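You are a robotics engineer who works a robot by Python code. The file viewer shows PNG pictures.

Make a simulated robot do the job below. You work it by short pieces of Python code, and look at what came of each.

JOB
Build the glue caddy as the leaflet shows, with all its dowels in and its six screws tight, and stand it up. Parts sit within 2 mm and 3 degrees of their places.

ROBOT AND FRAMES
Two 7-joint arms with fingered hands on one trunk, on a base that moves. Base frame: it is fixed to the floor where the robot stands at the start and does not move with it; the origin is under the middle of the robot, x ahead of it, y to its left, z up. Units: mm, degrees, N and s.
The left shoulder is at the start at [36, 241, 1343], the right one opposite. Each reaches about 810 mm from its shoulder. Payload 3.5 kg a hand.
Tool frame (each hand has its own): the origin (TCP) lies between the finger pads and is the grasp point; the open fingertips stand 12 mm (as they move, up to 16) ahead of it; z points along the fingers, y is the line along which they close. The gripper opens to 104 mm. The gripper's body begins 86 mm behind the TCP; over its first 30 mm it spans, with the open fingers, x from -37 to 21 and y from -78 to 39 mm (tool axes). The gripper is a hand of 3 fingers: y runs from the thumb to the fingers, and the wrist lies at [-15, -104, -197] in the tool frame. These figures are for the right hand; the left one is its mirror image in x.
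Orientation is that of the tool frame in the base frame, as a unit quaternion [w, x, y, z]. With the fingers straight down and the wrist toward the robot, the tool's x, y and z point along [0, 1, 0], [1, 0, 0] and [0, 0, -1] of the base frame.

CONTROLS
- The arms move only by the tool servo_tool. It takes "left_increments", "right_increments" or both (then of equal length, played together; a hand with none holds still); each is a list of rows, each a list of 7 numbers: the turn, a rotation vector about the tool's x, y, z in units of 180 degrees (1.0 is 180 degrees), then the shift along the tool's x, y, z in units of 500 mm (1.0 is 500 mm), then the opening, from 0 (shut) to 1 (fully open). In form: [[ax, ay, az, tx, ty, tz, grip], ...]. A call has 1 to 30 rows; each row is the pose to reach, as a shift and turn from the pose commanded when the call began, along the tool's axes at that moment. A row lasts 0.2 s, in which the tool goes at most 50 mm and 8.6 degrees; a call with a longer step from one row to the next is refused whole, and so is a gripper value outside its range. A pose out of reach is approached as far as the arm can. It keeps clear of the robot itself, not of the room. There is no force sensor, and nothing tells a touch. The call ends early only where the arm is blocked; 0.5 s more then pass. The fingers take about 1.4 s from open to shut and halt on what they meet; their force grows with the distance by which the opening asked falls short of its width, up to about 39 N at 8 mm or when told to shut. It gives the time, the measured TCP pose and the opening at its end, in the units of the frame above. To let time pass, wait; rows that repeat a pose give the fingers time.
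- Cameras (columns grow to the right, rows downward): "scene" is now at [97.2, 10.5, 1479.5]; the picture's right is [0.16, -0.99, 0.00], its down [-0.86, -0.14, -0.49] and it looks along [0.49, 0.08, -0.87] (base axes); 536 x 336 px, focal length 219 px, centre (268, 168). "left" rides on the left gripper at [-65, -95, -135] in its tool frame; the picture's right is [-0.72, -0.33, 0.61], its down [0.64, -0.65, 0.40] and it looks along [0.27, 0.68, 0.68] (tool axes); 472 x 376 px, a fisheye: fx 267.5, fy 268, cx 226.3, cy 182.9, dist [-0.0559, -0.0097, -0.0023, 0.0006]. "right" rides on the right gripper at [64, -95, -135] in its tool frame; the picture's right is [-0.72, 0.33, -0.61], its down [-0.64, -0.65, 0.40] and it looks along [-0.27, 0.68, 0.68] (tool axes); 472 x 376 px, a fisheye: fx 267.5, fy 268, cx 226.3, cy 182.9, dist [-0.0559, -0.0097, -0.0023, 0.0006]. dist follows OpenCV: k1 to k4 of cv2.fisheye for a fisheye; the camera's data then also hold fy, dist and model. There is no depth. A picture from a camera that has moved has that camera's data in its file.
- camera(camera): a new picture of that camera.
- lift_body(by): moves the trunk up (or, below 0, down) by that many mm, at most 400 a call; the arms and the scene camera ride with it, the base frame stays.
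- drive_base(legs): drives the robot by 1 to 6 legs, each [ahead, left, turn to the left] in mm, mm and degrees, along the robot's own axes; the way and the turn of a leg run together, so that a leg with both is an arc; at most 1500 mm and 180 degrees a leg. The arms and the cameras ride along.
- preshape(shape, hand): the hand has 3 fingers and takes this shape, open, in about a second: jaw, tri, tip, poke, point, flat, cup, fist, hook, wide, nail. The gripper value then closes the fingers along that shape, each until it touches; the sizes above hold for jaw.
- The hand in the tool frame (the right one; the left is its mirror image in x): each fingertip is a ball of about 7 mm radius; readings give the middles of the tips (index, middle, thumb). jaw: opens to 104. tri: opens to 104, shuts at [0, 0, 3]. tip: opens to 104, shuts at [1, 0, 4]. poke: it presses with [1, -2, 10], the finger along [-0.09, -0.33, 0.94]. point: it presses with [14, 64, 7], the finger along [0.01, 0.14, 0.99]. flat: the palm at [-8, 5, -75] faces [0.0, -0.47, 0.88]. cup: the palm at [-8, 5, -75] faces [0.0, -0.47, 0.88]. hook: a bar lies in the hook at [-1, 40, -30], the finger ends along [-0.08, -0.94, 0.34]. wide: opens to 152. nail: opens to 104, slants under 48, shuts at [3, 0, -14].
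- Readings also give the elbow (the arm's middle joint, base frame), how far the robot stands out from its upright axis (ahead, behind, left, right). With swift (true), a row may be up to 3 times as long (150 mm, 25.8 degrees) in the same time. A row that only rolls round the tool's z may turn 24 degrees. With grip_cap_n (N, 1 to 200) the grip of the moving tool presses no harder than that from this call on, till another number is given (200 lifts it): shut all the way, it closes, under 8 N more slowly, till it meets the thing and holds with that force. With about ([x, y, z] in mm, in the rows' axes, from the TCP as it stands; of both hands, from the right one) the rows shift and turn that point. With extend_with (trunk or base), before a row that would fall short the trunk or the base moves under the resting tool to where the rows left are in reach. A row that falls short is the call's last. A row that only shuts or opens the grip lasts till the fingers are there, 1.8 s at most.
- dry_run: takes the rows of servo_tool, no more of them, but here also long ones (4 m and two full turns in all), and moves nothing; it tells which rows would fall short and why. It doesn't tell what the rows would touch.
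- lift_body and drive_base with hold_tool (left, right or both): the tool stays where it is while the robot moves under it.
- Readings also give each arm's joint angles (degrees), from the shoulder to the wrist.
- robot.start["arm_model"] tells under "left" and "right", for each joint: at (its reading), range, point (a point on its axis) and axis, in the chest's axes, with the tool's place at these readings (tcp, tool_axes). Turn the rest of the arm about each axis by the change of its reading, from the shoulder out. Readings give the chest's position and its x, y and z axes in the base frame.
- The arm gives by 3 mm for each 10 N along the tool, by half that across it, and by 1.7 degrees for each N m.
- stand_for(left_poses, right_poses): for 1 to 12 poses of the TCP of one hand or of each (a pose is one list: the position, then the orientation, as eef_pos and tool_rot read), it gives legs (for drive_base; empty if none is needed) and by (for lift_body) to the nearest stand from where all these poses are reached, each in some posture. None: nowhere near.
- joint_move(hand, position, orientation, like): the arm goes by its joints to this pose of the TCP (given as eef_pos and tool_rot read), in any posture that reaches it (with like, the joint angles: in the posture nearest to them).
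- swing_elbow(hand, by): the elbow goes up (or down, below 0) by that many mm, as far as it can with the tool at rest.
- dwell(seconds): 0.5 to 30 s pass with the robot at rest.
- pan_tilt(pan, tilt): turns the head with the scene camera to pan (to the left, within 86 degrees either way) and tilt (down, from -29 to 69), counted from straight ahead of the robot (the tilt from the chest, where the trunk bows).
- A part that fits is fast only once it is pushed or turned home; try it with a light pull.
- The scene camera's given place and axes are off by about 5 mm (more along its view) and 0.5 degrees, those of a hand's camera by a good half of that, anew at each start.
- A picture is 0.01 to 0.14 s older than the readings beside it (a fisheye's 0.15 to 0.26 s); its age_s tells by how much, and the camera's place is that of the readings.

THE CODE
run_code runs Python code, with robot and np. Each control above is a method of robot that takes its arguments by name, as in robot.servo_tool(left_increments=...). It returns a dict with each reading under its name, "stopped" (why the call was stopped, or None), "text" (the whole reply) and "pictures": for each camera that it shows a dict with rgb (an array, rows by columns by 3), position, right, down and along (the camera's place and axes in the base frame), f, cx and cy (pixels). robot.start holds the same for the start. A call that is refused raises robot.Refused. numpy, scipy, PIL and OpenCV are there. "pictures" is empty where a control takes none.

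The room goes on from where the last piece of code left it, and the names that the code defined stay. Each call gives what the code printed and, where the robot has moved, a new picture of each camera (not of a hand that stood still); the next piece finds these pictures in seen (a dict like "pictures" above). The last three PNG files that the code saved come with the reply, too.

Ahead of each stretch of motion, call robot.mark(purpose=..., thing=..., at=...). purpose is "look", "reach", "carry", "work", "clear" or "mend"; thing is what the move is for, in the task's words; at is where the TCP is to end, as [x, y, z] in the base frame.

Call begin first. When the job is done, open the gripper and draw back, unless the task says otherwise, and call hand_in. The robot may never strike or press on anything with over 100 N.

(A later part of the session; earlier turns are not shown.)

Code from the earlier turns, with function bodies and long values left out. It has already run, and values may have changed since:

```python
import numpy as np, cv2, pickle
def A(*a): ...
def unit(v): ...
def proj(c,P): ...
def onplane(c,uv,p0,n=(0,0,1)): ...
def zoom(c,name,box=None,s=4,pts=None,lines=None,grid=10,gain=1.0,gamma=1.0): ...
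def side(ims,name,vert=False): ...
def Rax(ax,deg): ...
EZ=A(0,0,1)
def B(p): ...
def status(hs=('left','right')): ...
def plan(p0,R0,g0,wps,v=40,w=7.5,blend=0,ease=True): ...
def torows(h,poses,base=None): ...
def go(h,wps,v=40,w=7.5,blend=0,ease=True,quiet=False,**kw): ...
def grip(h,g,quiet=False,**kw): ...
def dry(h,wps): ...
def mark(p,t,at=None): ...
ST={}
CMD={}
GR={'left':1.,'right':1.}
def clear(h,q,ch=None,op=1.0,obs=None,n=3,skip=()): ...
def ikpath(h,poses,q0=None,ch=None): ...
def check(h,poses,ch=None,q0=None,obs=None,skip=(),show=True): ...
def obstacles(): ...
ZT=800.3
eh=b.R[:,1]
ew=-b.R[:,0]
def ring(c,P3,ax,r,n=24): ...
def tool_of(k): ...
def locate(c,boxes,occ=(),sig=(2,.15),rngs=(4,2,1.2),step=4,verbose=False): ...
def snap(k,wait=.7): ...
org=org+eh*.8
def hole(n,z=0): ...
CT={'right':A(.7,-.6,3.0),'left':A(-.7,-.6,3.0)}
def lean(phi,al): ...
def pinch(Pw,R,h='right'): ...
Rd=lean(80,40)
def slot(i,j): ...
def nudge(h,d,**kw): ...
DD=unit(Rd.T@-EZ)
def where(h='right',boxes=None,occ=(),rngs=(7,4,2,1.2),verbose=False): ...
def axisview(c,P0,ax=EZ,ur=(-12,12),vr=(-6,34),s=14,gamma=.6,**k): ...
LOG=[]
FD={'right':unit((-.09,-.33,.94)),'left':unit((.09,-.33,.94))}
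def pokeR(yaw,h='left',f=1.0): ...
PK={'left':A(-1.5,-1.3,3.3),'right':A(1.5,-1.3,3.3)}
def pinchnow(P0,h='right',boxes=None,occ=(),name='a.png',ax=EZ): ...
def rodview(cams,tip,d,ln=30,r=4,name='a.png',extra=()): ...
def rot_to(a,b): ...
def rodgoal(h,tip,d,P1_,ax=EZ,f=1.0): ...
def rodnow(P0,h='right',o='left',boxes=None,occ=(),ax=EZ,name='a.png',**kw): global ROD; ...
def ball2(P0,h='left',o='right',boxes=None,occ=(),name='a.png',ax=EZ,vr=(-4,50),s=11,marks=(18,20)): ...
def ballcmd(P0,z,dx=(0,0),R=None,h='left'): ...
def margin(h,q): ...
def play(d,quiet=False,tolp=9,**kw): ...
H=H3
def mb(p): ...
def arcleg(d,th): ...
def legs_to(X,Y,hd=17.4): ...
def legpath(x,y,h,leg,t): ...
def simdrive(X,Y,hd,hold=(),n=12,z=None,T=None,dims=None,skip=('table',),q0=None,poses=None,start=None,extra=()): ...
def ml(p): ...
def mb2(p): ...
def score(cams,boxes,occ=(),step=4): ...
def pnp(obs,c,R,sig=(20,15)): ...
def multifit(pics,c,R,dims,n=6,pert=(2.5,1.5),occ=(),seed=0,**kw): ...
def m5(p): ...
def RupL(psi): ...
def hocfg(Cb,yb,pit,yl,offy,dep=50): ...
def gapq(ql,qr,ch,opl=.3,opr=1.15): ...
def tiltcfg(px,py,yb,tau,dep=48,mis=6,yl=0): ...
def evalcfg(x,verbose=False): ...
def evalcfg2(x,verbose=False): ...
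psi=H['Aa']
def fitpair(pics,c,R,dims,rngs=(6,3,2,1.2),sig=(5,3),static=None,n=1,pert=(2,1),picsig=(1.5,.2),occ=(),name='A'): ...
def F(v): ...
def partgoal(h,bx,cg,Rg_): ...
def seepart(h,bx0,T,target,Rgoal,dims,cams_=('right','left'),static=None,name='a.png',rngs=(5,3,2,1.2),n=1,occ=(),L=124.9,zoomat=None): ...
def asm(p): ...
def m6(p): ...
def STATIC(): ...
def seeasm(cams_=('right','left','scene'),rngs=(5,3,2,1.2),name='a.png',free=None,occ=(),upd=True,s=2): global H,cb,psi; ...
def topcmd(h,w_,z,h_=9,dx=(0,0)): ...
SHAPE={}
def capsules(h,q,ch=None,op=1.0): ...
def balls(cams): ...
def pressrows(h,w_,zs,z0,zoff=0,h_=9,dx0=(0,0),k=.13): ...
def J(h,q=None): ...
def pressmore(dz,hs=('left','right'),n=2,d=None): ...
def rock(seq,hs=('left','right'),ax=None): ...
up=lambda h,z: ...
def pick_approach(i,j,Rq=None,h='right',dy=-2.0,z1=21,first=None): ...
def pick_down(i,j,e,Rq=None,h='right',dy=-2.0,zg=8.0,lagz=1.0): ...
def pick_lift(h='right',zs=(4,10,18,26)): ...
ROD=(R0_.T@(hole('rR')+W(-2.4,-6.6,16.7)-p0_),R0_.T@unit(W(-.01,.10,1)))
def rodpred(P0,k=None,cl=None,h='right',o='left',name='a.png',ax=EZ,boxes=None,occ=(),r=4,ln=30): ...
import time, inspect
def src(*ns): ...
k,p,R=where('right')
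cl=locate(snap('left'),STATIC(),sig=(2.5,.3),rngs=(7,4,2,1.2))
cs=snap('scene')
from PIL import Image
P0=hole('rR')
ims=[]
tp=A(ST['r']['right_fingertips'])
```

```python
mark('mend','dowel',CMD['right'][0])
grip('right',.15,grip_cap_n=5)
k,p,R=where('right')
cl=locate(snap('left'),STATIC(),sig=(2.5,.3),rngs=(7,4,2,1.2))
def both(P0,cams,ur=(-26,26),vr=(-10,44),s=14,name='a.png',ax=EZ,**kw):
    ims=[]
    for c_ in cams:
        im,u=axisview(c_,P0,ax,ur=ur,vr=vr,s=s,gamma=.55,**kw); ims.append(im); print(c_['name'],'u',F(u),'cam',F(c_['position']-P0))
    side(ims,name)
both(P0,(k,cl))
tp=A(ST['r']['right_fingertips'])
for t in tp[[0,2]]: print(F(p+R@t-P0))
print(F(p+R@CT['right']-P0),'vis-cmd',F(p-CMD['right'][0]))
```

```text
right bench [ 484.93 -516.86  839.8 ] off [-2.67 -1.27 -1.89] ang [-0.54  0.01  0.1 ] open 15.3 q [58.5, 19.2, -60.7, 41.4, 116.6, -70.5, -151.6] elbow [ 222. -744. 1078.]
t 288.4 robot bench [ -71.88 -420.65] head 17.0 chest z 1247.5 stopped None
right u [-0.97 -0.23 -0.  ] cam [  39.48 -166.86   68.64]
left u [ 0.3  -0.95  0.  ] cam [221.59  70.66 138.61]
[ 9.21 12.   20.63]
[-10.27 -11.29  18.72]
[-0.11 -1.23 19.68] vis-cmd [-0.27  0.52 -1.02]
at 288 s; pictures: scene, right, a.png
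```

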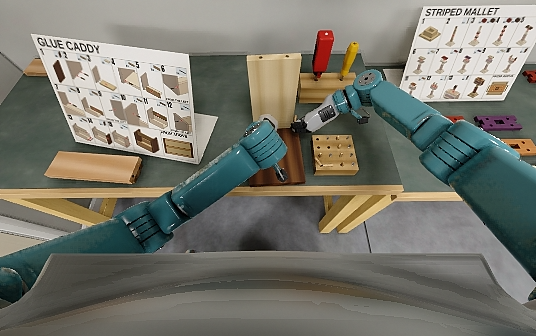

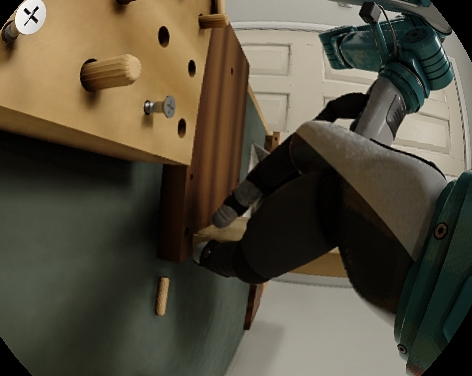

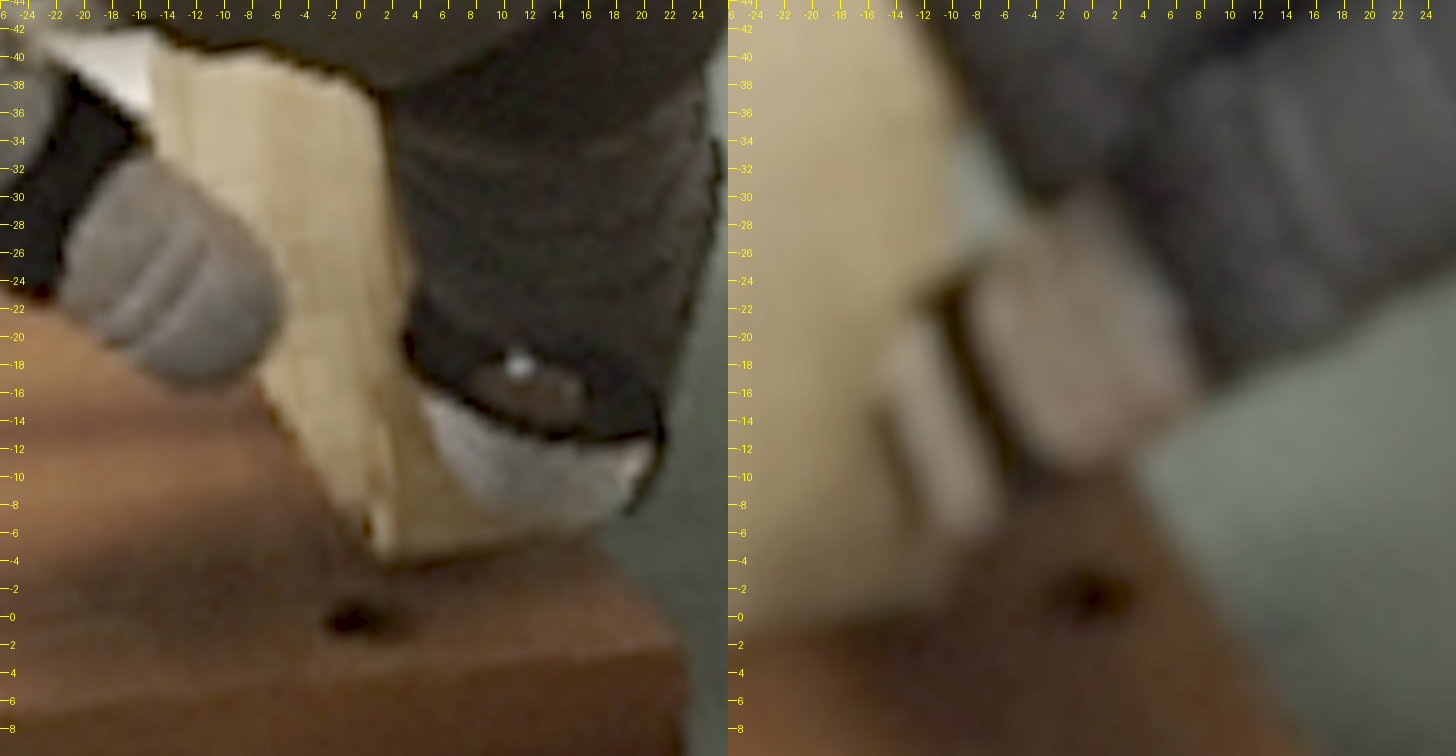

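```python
cs=snap('scene')
a=zoom(k,None,(140,265,190,330),10,gamma=.7)
for uv in [(164,277),(160.5,315)]:
    print(B(onplane(k,uv,A([0,0,ZT+4]))))
Pm=(onplane(k,(164,277),A([0,0,ZT+4]))+onplane(k,(160.5,315),A([0,0,ZT+4])))/2
uv=proj(cl,Pm); print(uv); b=zoom(cl,None,(uv[0]-30,uv[1]-30,uv[0]+30,uv[1]+30),10,gamma=.7)
uv=proj(cs,Pm); print(uv); c=zoom(cs,None,(uv[0]-30,uv[1]-30,uv[0]+30,uv[1]+30),10,gamma=.7)
side([a,b,c],'a.png')
print(H)
print([ (o.name) for o in obstacles()])
print(B(org),B(hole('rR')))
```

```text
[ 525.86 -515.55  804.3 ]
[ 557.2  -518.88  804.3 ]
[252.25  75.5 ]
[293.88 119.54]
{'zt': np.float64(800.3653394305702), 'L': np.float64(249.52867664720634), 'rW': np.float64(80.34553486897174), 'rT': np.float64(16.801229452759603), 'hW': np.float64(60.36596290235703), 'hT': np.float64(16.636603883524433), 'sW': np.float64(160.17555645613504), 'sH': np.float64(210.49934979560018), 'sT': np.float64(17.678536853387765), 'bW': np.float64(123.63712689126928), 'bT': np.float64(16.8490260880292), 'r1X': np.float64(408.13709506159057), 'r1Y': np.float64(369.0859724496825), 'r1a': np.float64(0.031240129727961294), 'hX': np.float64(515.7928519456364), 'hY': np.float64(396.8074241422489), 'ha': np.float64(-0.13972040263219346), 'AX': np.float64(400.62838396719695), 'AY': np.float64(-446.34954543897345), 'Aa': np.float64(2.8570568216613292), 'BX': np.float64(774.0968993402621), 'BY': np.float64(111.9337796861823), 'Ba': np.float64(-1.188855260592609), 'r2X': np.float64(812.4181848553065), 'r2Y': np.float64(397.32963945991634), 'r2a': np.float64(-3.188095278801588), 'bX': np.float64(668.1749646139573), 'bY': np.float64(-396.76271701038655), 'ba': np.float64(22.374609350535476), 'kX': np.float64(387.3181479412651), 'kY': np.float64(-620.8228784605539), 'ka': np.float64(-0.5757467477632746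), 'kW': np.float64(120.5148449295852), 'kT': np.float64(35.426530387019426), 'cX': np.float64(649.67942182151), 'cY': np.float64(-631.511236649997), 'ca': np.float64(-0.3223474096677134), 'cW': np.float64(70.27709624931765), 'cL': np.float64(189.85031504015623), 'cT': np.float64(69.89001808682023), 'lX': 409.5, 'lY': -8.5, 'lz': np.float64(805.6662723802723), 'lyaw': -12.2, 'ltilt': np.float64(30.372711822501312), 'lW': np.float64(420.8838210411767), 'lH': np.float64(299.87363823807914), 'A0X': np.float64(646.1401982325784), 'A0Y': np.float64(369.5043238817932), 'A0a': np.float64(0.14857678341605082), 'A1X': np.float64(314.6666036912682), 'A1Y': np.float64(337.34984674554187), 'A1a': np.float64(81.3916802512059), 'A2X': np.float64(530.4874433805226), 'A2Y': np.float64(298.34723118082667), 'A2a': np.float64(86.0382704445245), 'tX': 277, 'tT': 28, 'ta': 0, 'gap': 0, 'last': 0}
['leaf', 'leafback', 'table', 'wallB', 'wallL', 'doorhandle', 'block', 'rack', 'red', 'yellow', 'leaf2']
[ 505.5  -441.12  818.3 ] [ 489.06 -513.02  818.3 ]
at 288 s; pictures: a.png
```

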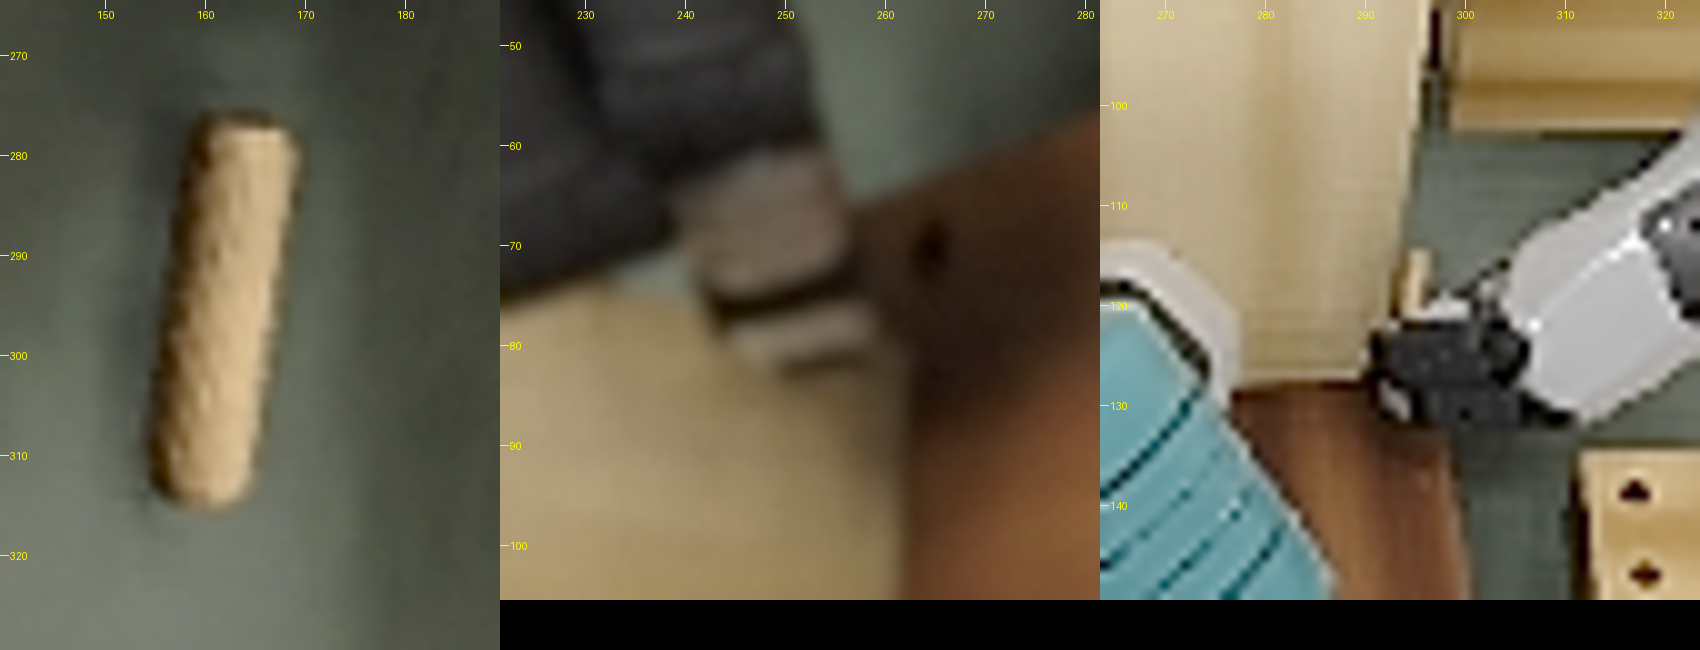

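```python
LY3=(A([525.9,-515.5]),A([557.2,-518.9]))
for i in range(4): print([B(slot(i,j)).round(1).tolist() for j in range(4)])
print(B(Rd[:,0]),B(Rd[:,1]),B(Rd[:,2]))
print(ROD)
zoom(cs,'a.png',(300,125,370,185),12,gamma=.8)
for l in LOG[-12:]:
    print(l[0],l[1],B(l[2][0]),B(l[3][0]-l[2][0]))
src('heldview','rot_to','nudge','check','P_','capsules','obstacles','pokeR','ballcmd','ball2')
```

```text
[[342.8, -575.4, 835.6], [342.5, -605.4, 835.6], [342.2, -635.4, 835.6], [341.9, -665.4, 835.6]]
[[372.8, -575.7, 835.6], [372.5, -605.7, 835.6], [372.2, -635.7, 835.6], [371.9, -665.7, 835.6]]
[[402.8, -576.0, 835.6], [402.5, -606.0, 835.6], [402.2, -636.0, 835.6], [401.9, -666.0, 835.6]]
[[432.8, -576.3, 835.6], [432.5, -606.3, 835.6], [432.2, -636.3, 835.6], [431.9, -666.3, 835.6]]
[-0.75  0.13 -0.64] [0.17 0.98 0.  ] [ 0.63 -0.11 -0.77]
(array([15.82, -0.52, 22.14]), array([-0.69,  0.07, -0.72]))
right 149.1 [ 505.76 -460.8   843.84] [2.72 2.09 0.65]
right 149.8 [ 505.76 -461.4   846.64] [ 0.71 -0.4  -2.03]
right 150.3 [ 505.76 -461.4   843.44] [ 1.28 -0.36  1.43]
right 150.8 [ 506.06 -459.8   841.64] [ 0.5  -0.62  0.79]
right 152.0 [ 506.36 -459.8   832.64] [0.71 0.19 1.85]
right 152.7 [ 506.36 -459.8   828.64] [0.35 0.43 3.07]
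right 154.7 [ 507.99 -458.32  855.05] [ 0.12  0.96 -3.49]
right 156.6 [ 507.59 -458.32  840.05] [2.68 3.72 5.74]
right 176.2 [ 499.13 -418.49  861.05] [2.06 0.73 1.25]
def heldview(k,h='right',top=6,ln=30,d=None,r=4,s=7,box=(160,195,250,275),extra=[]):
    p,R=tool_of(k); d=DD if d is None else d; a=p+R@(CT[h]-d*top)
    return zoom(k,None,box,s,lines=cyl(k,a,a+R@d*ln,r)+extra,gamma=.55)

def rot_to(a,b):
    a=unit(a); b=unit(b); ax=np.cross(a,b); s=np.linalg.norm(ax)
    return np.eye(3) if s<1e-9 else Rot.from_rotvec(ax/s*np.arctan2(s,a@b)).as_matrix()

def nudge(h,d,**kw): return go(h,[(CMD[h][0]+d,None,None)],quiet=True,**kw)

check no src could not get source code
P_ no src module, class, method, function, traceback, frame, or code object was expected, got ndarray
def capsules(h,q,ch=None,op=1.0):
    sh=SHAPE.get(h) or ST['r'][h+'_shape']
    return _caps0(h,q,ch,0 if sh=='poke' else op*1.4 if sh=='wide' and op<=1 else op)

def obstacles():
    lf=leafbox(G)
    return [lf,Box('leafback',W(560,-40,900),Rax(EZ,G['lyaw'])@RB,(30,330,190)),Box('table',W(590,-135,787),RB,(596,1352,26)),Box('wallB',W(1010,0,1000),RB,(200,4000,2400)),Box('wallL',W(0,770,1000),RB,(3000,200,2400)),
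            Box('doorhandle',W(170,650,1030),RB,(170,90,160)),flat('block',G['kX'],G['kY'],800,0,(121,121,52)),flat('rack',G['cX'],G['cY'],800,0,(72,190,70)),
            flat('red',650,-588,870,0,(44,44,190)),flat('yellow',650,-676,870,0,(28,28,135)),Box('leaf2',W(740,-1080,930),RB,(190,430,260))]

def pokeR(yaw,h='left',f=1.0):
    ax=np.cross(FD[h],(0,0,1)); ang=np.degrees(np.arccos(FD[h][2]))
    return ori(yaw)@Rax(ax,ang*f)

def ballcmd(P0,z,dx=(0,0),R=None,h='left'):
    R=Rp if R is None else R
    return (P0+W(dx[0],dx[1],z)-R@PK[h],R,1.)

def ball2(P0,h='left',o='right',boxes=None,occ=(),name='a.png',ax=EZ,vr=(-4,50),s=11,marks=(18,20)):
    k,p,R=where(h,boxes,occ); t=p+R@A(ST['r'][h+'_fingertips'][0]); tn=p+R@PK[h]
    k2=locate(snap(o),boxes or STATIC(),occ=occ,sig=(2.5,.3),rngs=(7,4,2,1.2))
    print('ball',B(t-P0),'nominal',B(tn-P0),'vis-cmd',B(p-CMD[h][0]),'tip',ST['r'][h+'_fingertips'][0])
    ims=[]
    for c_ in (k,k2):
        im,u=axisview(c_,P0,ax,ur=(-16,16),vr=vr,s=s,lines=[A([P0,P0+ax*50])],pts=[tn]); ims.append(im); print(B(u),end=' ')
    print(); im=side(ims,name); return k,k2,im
at 288 s; pictures: a.png
```

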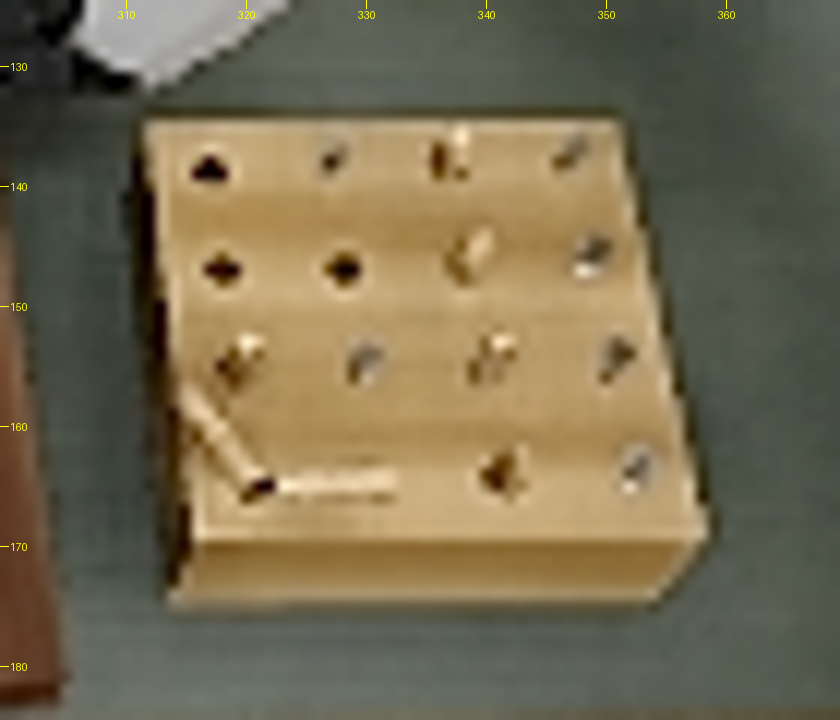

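```python
def P_(h,wps,**k): return plan(*CMD[h],GR[h],wps,**k)
h='right'
S0=slot(3,2)+Rd[:,1]*-2.0
p0,R0=CMD[h]
wps=[(p0-R0[:,2]*35+EZ*12,R0,.16),(pinch(S0+EZ*55,Rd),Rd,.16),(pinch(S0+EZ*21,Rd),Rd,.16)]
ps=P_(h,wps,blend=25); print(len(ps))
for p_,R_,g_ in ps: print(B(p_).round(0),end=' ')
print()
check(h,ps,obs=obstacles()+asm(H))
print(dry(h,wps))
```

```text
12
[ 481. -523.  857.] [ 471. -537.  877.] [ 465. -550.  881.] [ 460. -563.  883.] [ 455. -575.  885.] [ 450. -588.  886.] [ 445. -601.  888.] [ 440. -613.  890.] [ 435. -626.  892.] [ 431. -636.  884.] [ 431. -637.  868.] [ 431. -637.  859.] 
right ik err 0.2 0.0 q end [ 40.  55. -63. 107.  42. -27. -38.] elbow [  98. -901. 1094.] [(10, 'thumb', 'block'), (13, 'fing', 'block'), (26, 'thumb', 'bottom'), (28, 'cam', 'block')]
every row is in reach
right fingertips at the last pose, as now bent (base frame): [[601.0, -465.0, 855.0], [578.0, -487.0, 900.0], [604.0, -495.0, 856.0]]
{'stopped': None, 'text': 'every row is in reach\nright fingertips at the last pose, as now bent (base frame): [[601.0, -465.0, 855.0], [578.0, -487.0, 900.0], [604.0, -495.0, 856.0]]', 'every row is in reach': '', 'right fingertips at the last pose, as now bent (base frame)': [[601.0, -465.0, 855.0], [578.0, -487.0, 900.0], [604.0, -495.0, 856.0]], 'pictures': {}}
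at 288 s; pictures: scene
```

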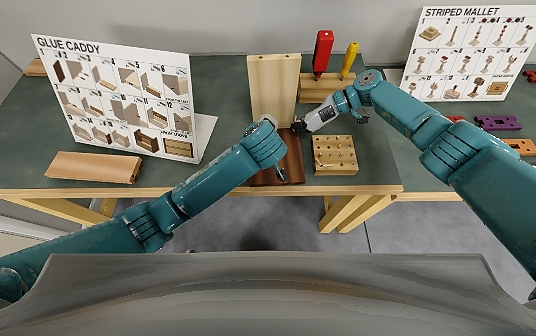

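```python
mark('reach','dowel',pinch(S0+EZ*8,Rd))
go(h,wps,blend=25,quiet=True)
k,p,R,e=pinchnow(S0,h)
k2=axisview(k,slot(3,2),EZ,ur=(-24,24),vr=(-8,40),s=14,name='a.png',lines=[A([slot(3,2),slot(3,2)+EZ*40])],pts=[p+R@t for t in A(ST['r']['right_fingertips'])[[0,2]]])
```

```text
pinch [-1.27 -0.11 21.6 ] vis-cmd [-1.29 -0.09  0.59] tips [[-0.5, 15.5, 4.5], [0.0, -14.9, 3.5]] open 15.1
at 291 s; pictures: scene, right, a.png
```

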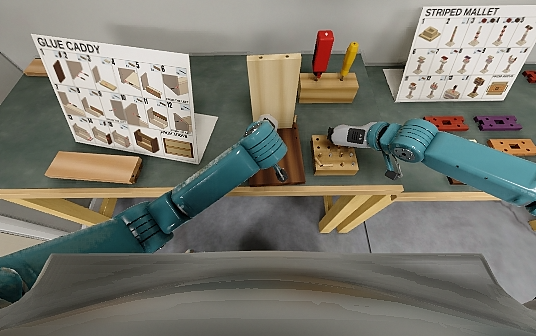

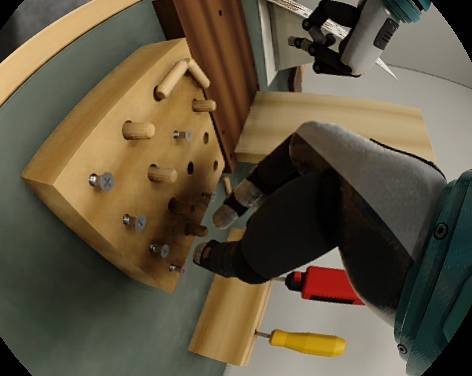

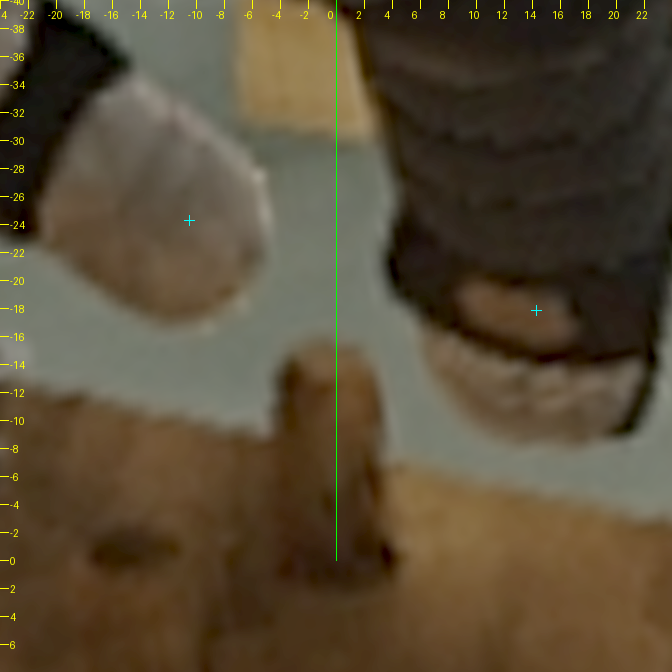

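```python
k,p,R,e=pick_down(3,2,e)
axisview(k,slot(3,2),EZ,ur=(-24,24),vr=(-8,40),s=14,name='a.png',lines=[A([slot(3,2),slot(3,2)+EZ*40])],pts=[p+R@t for t in A(ST['r']['right_fingertips'])[[0,2]]])
print(R.T@(e-EZ*e[2]))
```

```text
pinch [0.07 1.45 8.65] vis-cmd [-1.23  1.35  2.23] tips [[0.4, 14.0, 2.4], [0.2, -16.3, 2.2]] open 18.8
[ 0.14  1.44 -0.12]
at 293 s; pictures: scene, right, a.png
```

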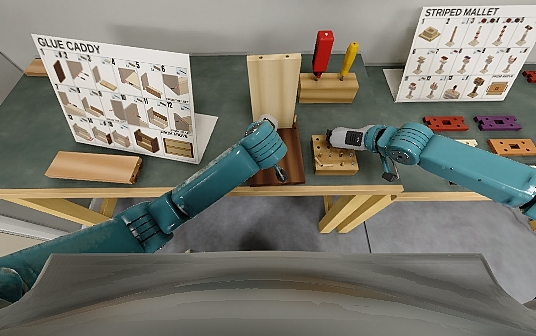

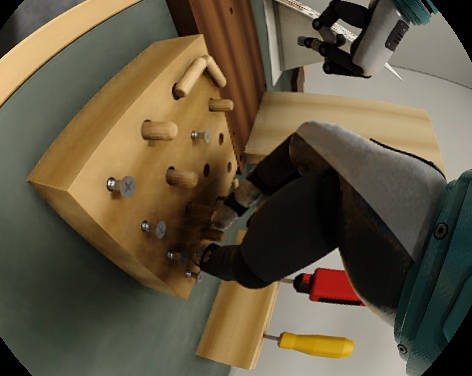

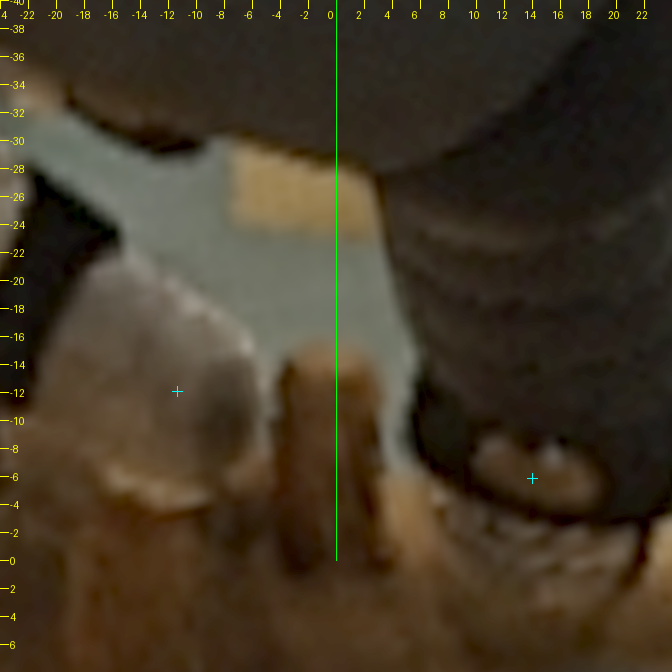

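```python
mark('carry','dowel',hole('rR',15))
k,p,R=pick_lift()
```

```text
15.1 [[1.5, 12.1, 2.5], [-8.2, -2.5, -54.1], [-0.5, -9.7, 1.7]]
8.5 [[1.1, 9.2, 4.0], [-8.2, -2.5, -54.1], [0.4, -11.0, 3.1]]
at 295 s; pictures: scene, right, a.png
```

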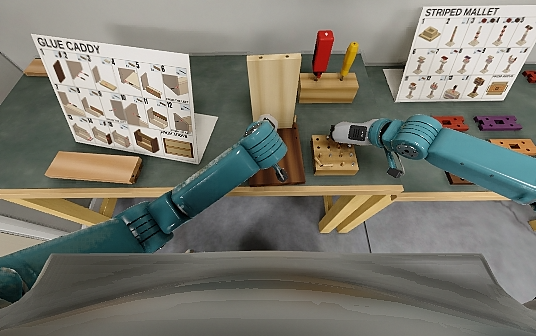

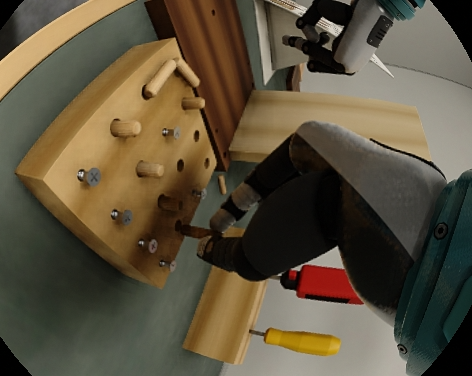

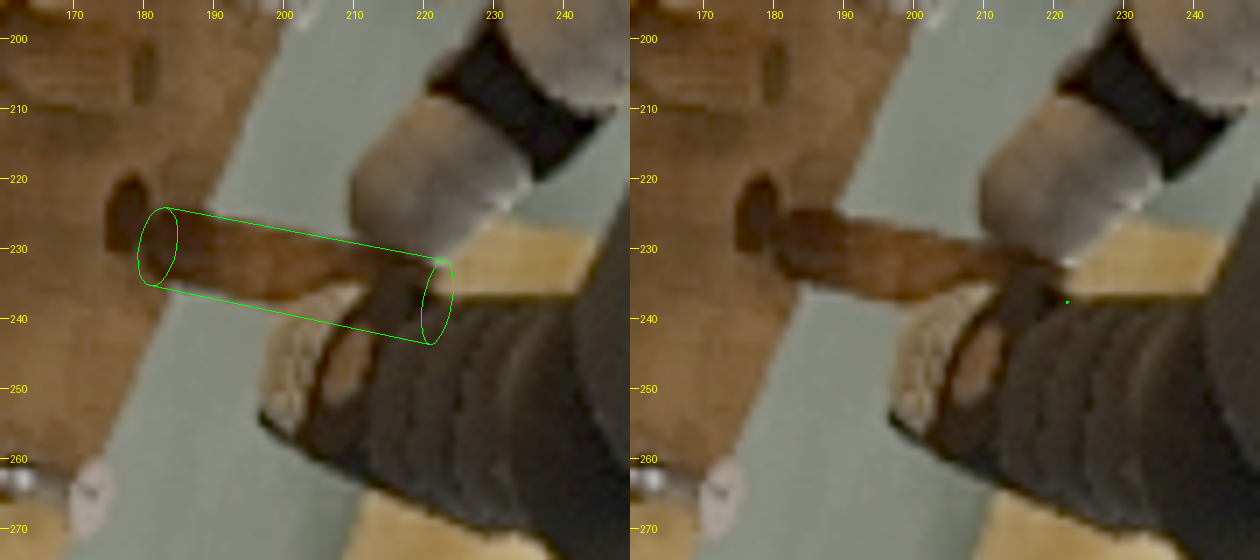

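```python
ROD=(CT['right']+DD*24.3,-DD)
P0=hole('rR')
Ri=lean(psi+136,40)
def rodcmd(P1_,R_): return P1_-R_@ROD[0]
p0,R0=CMD[h]
wps=[(p0+EZ*16,None,None),(rodcmd(P0+eh*10-ew*22+EZ*34,Ri),Ri,None),(rodcmd(P0+eh*1.5-ew*2+EZ*22,Ri),Ri,None),(rodcmd(P0+eh*1.0-ew*1.0+EZ*9,Ri),Ri,None)]
ps=P_(h,wps,blend=15); print(len(ps))
for p_,R_,g_ in ps: print(B(p_+R_@ROD[0]).round(0),end=' ')
print()
check(h,ps,obs=obstacles()+asm(H))
t=robot.dry_run(right_increments=torows(h,ps))['text']; print(t[:100])
res=ikpath(h,ps); print(res[-1][0].round(0),margin(h,res[-1][0]))
```

```text
12
[ 434. -636.  856.] [ 439. -626.  859.] [ 444. -614.  858.] [ 450. -603.  857.] [ 455. -591.  856.] [ 460. -579.  855.] [ 466. -568.  855.] [ 471. -556.  854.] [ 476. -545.  853.] [ 483. -529.  848.] [ 488. -515.  836.] [ 488. -514.  827.] 
right ik err 0.1 0.0 q end [  65.   20.  -72.   45.  120.  -69. -149.] elbow [ 236. -748. 1103.] [(12, 'thumb', 'bottom'), (19, 'fing', 'bottom'), (31, 'palm', 'bottom'), (32, 'thumb', 'block')]
every row is in reach
right fingertips at the last pose, as now bent (base frame): [[609.0, -341.0, 
[  65.   20.  -72.   45.  120.  -69. -149.] 23.18165891293583
at 295 s; pictures: scene
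```

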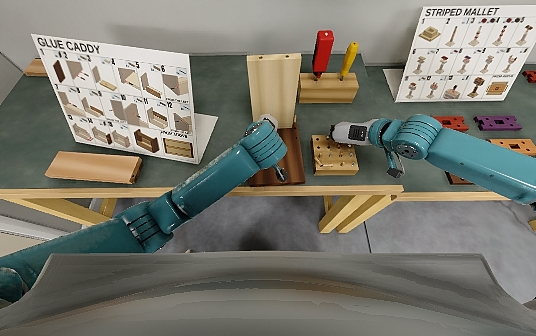

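```python
go(h,wps,blend=15,quiet=True)
seeasm(cams_=('right','left'),name=None) if False else None
k,cl,tip,d=rodnow(P0,name=None)
print('F',F(tip-P0),F(d))
a=rodview([k,cl],tip,d,extra=[P0],name=None); b=rodview([k,cl],tip,d,r=.01,ln=2.1,name=None); side([a,b],'a.png',vert=True)
both(P0,(k,cl),ur=(-14,14),vr=(-8,26),s=20,name='b.png')
```

```text
rod resid 0.48 1.32
tip-hole [ 0.42 -0.11  5.71] dir [-0.08 -0.05  1.  ] 5.3 tool [15.38 -1.04 24.99] vis-cmd [-0.95 -0.77 -1.3 ] open 6.7
F [-0.41 -0.13  5.71] [ 0.08 -0.05  1.  ]
right u [-0.98 -0.18 -0.  ] cam [  30.62 -163.94   97.35]
left u [ 0.3  -0.95  0.  ] cam [221.62  70.46 138.67]
at 298 s; pictures: scene, right, a.png, b.png
```

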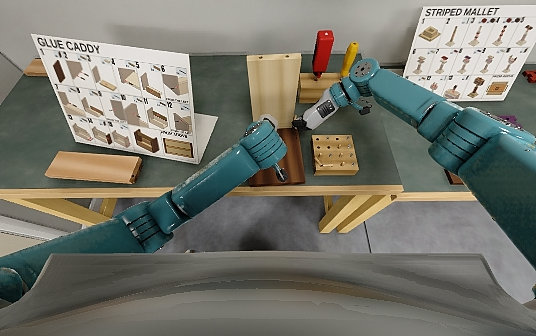

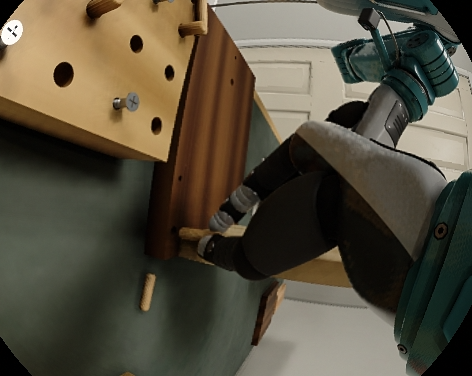

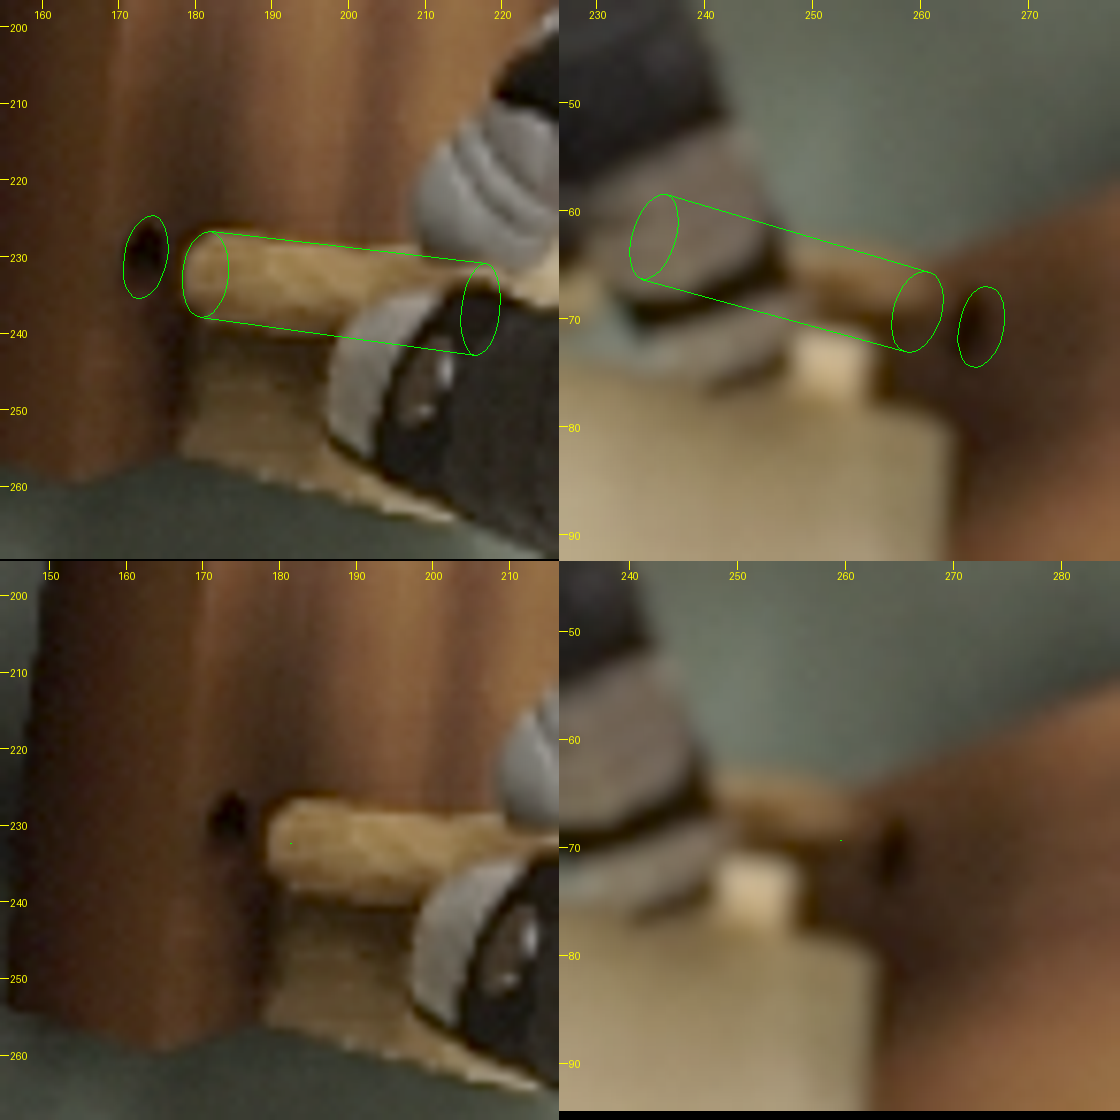

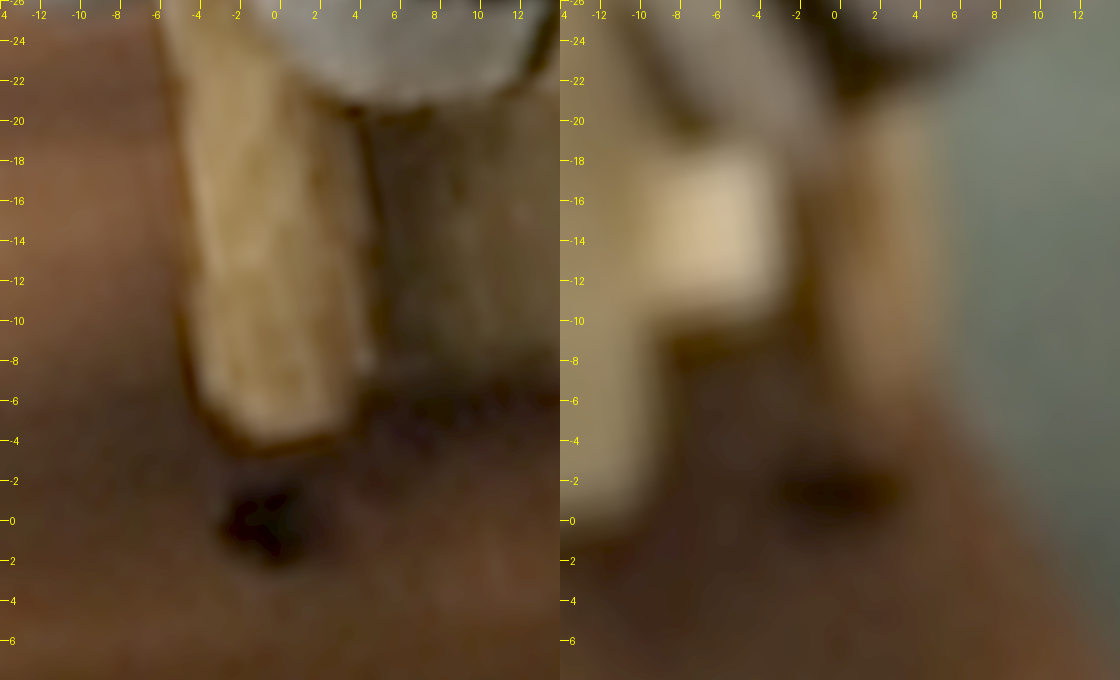

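```python
def V(h_,w_,z=0): return eh*h_+ew*w_+EZ*z
p,R=tool_of(k)
tip=P0+V(-.1,-1.3,5.7); d=unit(V(.075,.01,1)); ROD=(R.T@(tip-p),R.T@d)
pg,Rg=rodgoal(h,tip,d,P0+V(0,-.1,1.2))
go(h,[(pg,Rg,None)],v=2.5,quiet=True)
def rodsee(P0,h='right',o='left',boxes=None,occ=(),ax=EZ,ur=(-14,14),vr=(-8,26),s=20):
    k,p,R=where(h,boxes,occ); cl=locate(snap(o),boxes or STATIC(),occ=occ,sig=(2.5,.3),rngs=(7,4,2,1.2))
    tip=p+R@ROD[0]; d=R@ROD[1]
    print('pred tip',F(tip-P0),'dir',F(d).round(3),'vis-cmd',F(p-CMD[h][0]),'open',ST['r'][h+'_opening'],A(ST['r'][h+'_fingertips'])[[0,2]].tolist())
    both(P0,(k,cl),ur=ur,vr=vr,s=s,name='b.png',ax=ax); return k,cl,tip,d
k,cl,tip,d=rodsee(P0)
```

```text
pred tip [-1.25  0.28  1.09] dir [ 0.02 -0.    1.  ] vis-cmd [ 0.53 -0.35 -1.37] open 6.7 [[0.8, 9.1, 4.2], [-0.9, -9.3, 1.9]]
right u [-0.99 -0.15 -0.  ] cam [  24.67 -163.33   92.49]
left u [ 0.3  -0.95  0.  ] cam [221.65  70.68 138.58]
at 299 s; pictures: scene, right, b.png
```

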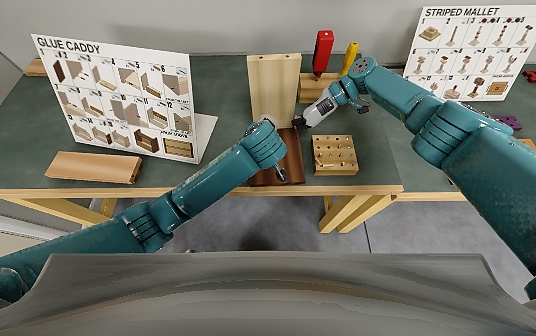

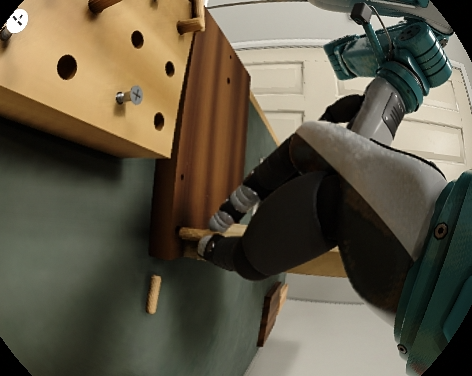

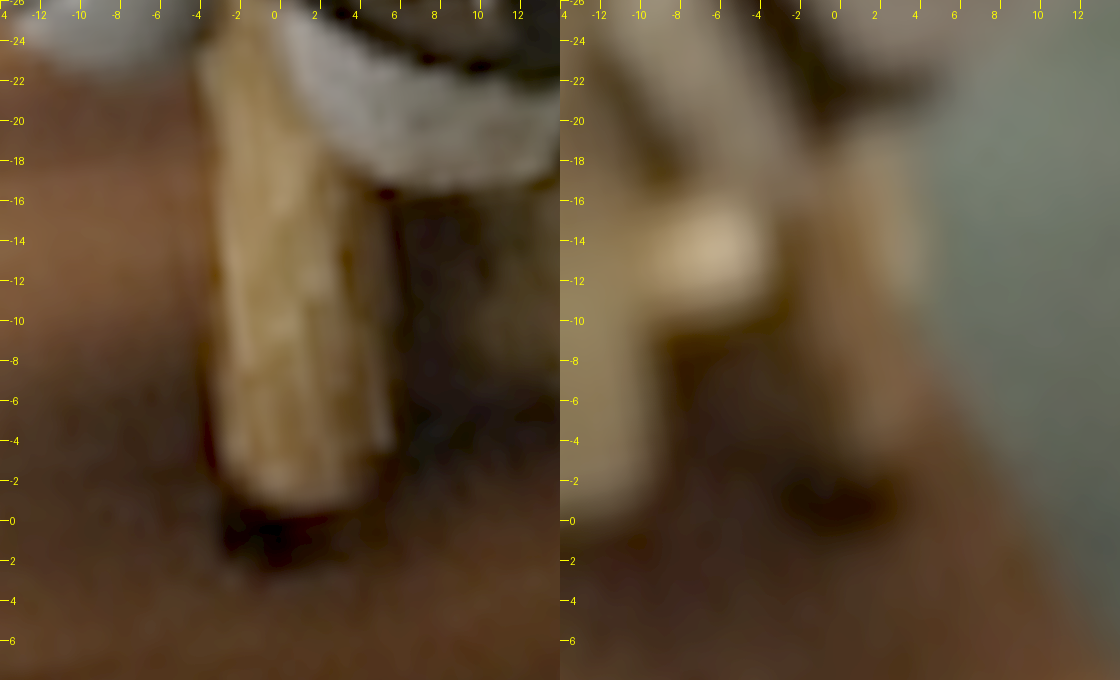

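```python
p,R=tool_of(k)
tip=P0+V(-.85,-.4,1.9); ROD=(R.T@(tip-p),R.T@unit(V(.02,0,1)))
nudge(h,V(.9,.3,-1.7),v=2)
k,cl,tip,d=rodsee(P0)
```

```text
pred tip [-0.36 -0.78  1.51] dir [-0. -0.  1.] vis-cmd [-0.53 -1.15 -0.03] open 6.7 [[0.8, 9.1, 4.2], [-0.9, -9.3, 1.9]]
right u [-0.99 -0.14 -0.  ] cam [  23.32 -164.07   91.98]
left u [ 0.3  -0.95  0.  ] cam [221.7   70.46 138.64]
at 299 s; pictures: scene, b.png
```

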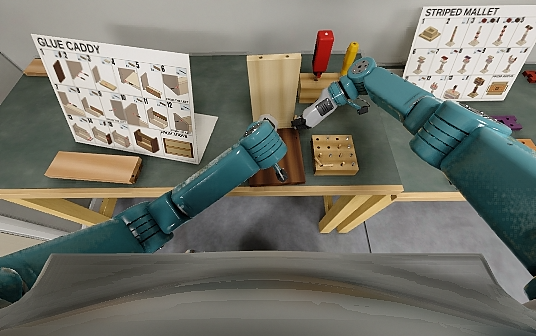

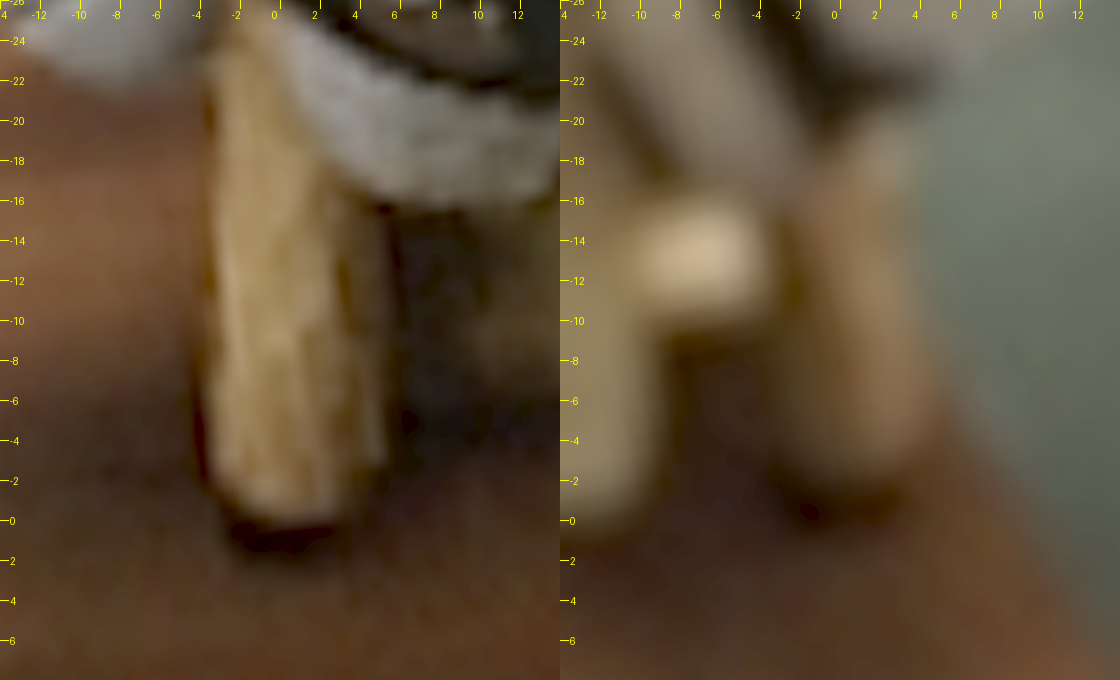

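```python
nudge(h,V(.5,.8,-2.3),v=2.5)
k,cl,tip,d=rodsee(P0)
```

```text
pred tip [-0.57  0.15 -3.45] dir [-0. -0.  1.] vis-cmd [-1.26 -0.95 -2.69] open 6.8 [[0.8, 9.1, 4.2], [0.1, -10.6, 2.4]]
right u [-0.99 -0.14 -0.  ] cam [  23.31 -162.89   87.39]
left u [ 0.3  -0.95  0.  ] cam [220.65  70.02 138.54]
at 300 s; pictures: scene, b.png
```

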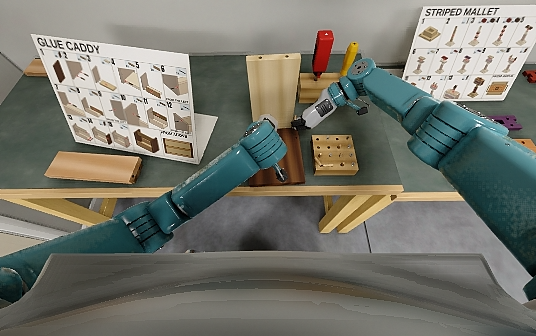

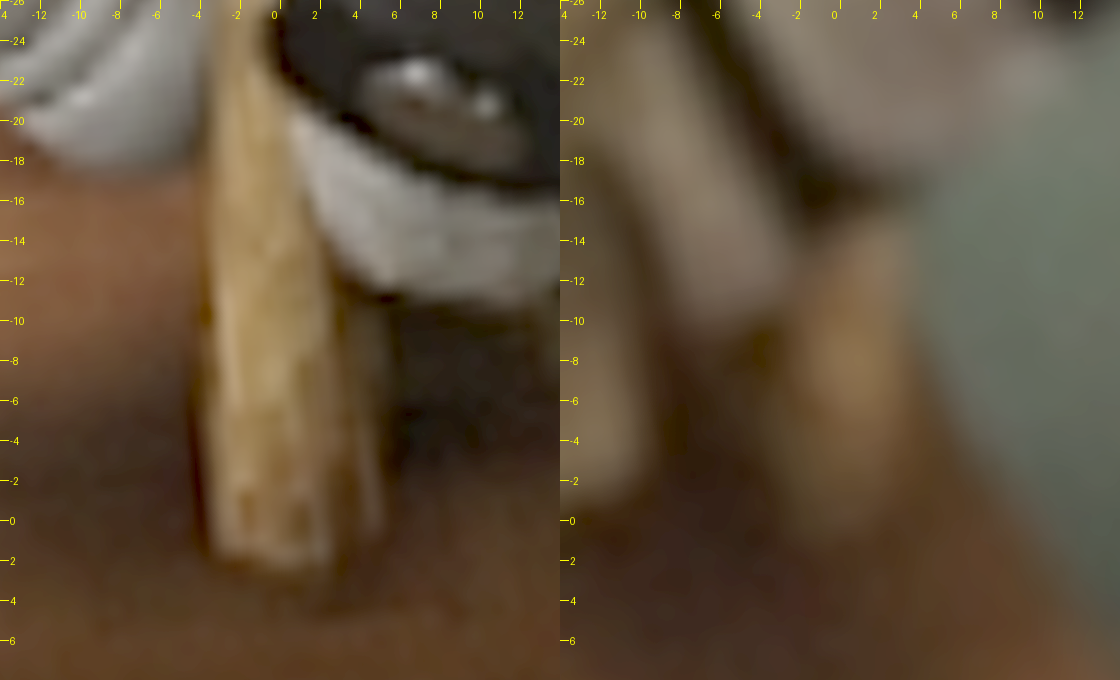

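```python
def tilt(n,deg): return Rax(np.cross(EZ,unit(n)),deg)
print(PK,FD)
p0,R0=CMD[h]
for yw in (15,30,45,60):
  for dg in (0,5,8):
    Rp=tilt(V(.6,-.8),dg)@pokeR(psi+yw,'right')
    SHAPE['right']='poke'
    q,ep,ea=ikpath(h,plan(p0,R0,1,[(p0+V(20,-30,70),Rp,1),ballcmd(P0,25,R=Rp,h=h)]))[-1]
    cs_=clear(h,q,None,1,obstacles()+asm(H),n=4)
    print(yw,dg,q.round(0),round(margin(h,q)),cs_)
SHAPE['right']=None
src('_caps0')
print(capsules(h,q))
```

```text
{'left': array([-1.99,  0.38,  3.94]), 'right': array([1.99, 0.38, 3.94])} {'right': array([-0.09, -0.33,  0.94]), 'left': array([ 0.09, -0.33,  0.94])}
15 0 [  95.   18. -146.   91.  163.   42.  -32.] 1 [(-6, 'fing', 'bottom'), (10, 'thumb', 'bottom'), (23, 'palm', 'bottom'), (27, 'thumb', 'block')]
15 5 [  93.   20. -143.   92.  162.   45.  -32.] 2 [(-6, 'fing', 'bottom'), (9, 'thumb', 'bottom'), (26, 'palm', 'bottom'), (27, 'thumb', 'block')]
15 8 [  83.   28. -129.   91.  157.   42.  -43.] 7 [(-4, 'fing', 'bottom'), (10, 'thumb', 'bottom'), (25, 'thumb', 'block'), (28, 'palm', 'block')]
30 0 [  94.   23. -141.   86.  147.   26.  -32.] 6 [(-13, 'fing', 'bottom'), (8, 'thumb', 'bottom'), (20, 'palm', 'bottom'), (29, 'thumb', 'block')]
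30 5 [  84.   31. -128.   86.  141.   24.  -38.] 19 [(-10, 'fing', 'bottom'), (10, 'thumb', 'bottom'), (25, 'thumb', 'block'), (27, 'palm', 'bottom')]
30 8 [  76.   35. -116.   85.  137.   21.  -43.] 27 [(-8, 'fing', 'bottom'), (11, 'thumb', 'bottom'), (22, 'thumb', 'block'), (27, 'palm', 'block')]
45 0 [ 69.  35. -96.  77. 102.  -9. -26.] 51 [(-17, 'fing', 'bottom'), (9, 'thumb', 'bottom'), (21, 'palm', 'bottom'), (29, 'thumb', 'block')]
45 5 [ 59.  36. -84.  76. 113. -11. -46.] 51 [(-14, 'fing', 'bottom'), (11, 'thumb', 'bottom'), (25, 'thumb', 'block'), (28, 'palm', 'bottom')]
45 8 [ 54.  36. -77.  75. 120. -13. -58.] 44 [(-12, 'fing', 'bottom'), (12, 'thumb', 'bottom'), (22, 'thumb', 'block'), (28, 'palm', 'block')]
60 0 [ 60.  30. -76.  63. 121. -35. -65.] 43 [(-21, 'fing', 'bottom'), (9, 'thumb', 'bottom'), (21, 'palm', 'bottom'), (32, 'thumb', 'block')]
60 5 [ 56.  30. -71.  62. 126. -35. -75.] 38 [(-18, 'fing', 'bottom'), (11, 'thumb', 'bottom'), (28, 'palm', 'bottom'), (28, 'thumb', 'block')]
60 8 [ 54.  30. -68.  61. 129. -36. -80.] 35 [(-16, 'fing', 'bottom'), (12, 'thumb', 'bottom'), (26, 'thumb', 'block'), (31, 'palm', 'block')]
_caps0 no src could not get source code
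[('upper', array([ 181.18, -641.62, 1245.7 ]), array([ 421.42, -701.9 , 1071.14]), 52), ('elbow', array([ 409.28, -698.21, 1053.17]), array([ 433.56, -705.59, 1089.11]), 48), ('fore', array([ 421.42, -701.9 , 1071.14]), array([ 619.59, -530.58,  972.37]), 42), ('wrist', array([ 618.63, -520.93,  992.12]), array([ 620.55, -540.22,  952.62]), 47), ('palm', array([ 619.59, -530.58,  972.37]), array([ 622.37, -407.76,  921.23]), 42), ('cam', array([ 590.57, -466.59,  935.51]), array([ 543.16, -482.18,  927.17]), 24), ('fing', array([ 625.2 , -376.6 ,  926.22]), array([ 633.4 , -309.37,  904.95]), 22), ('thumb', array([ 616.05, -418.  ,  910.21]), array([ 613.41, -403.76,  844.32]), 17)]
at 300 s; pictures: none, as the robot has not moved
```

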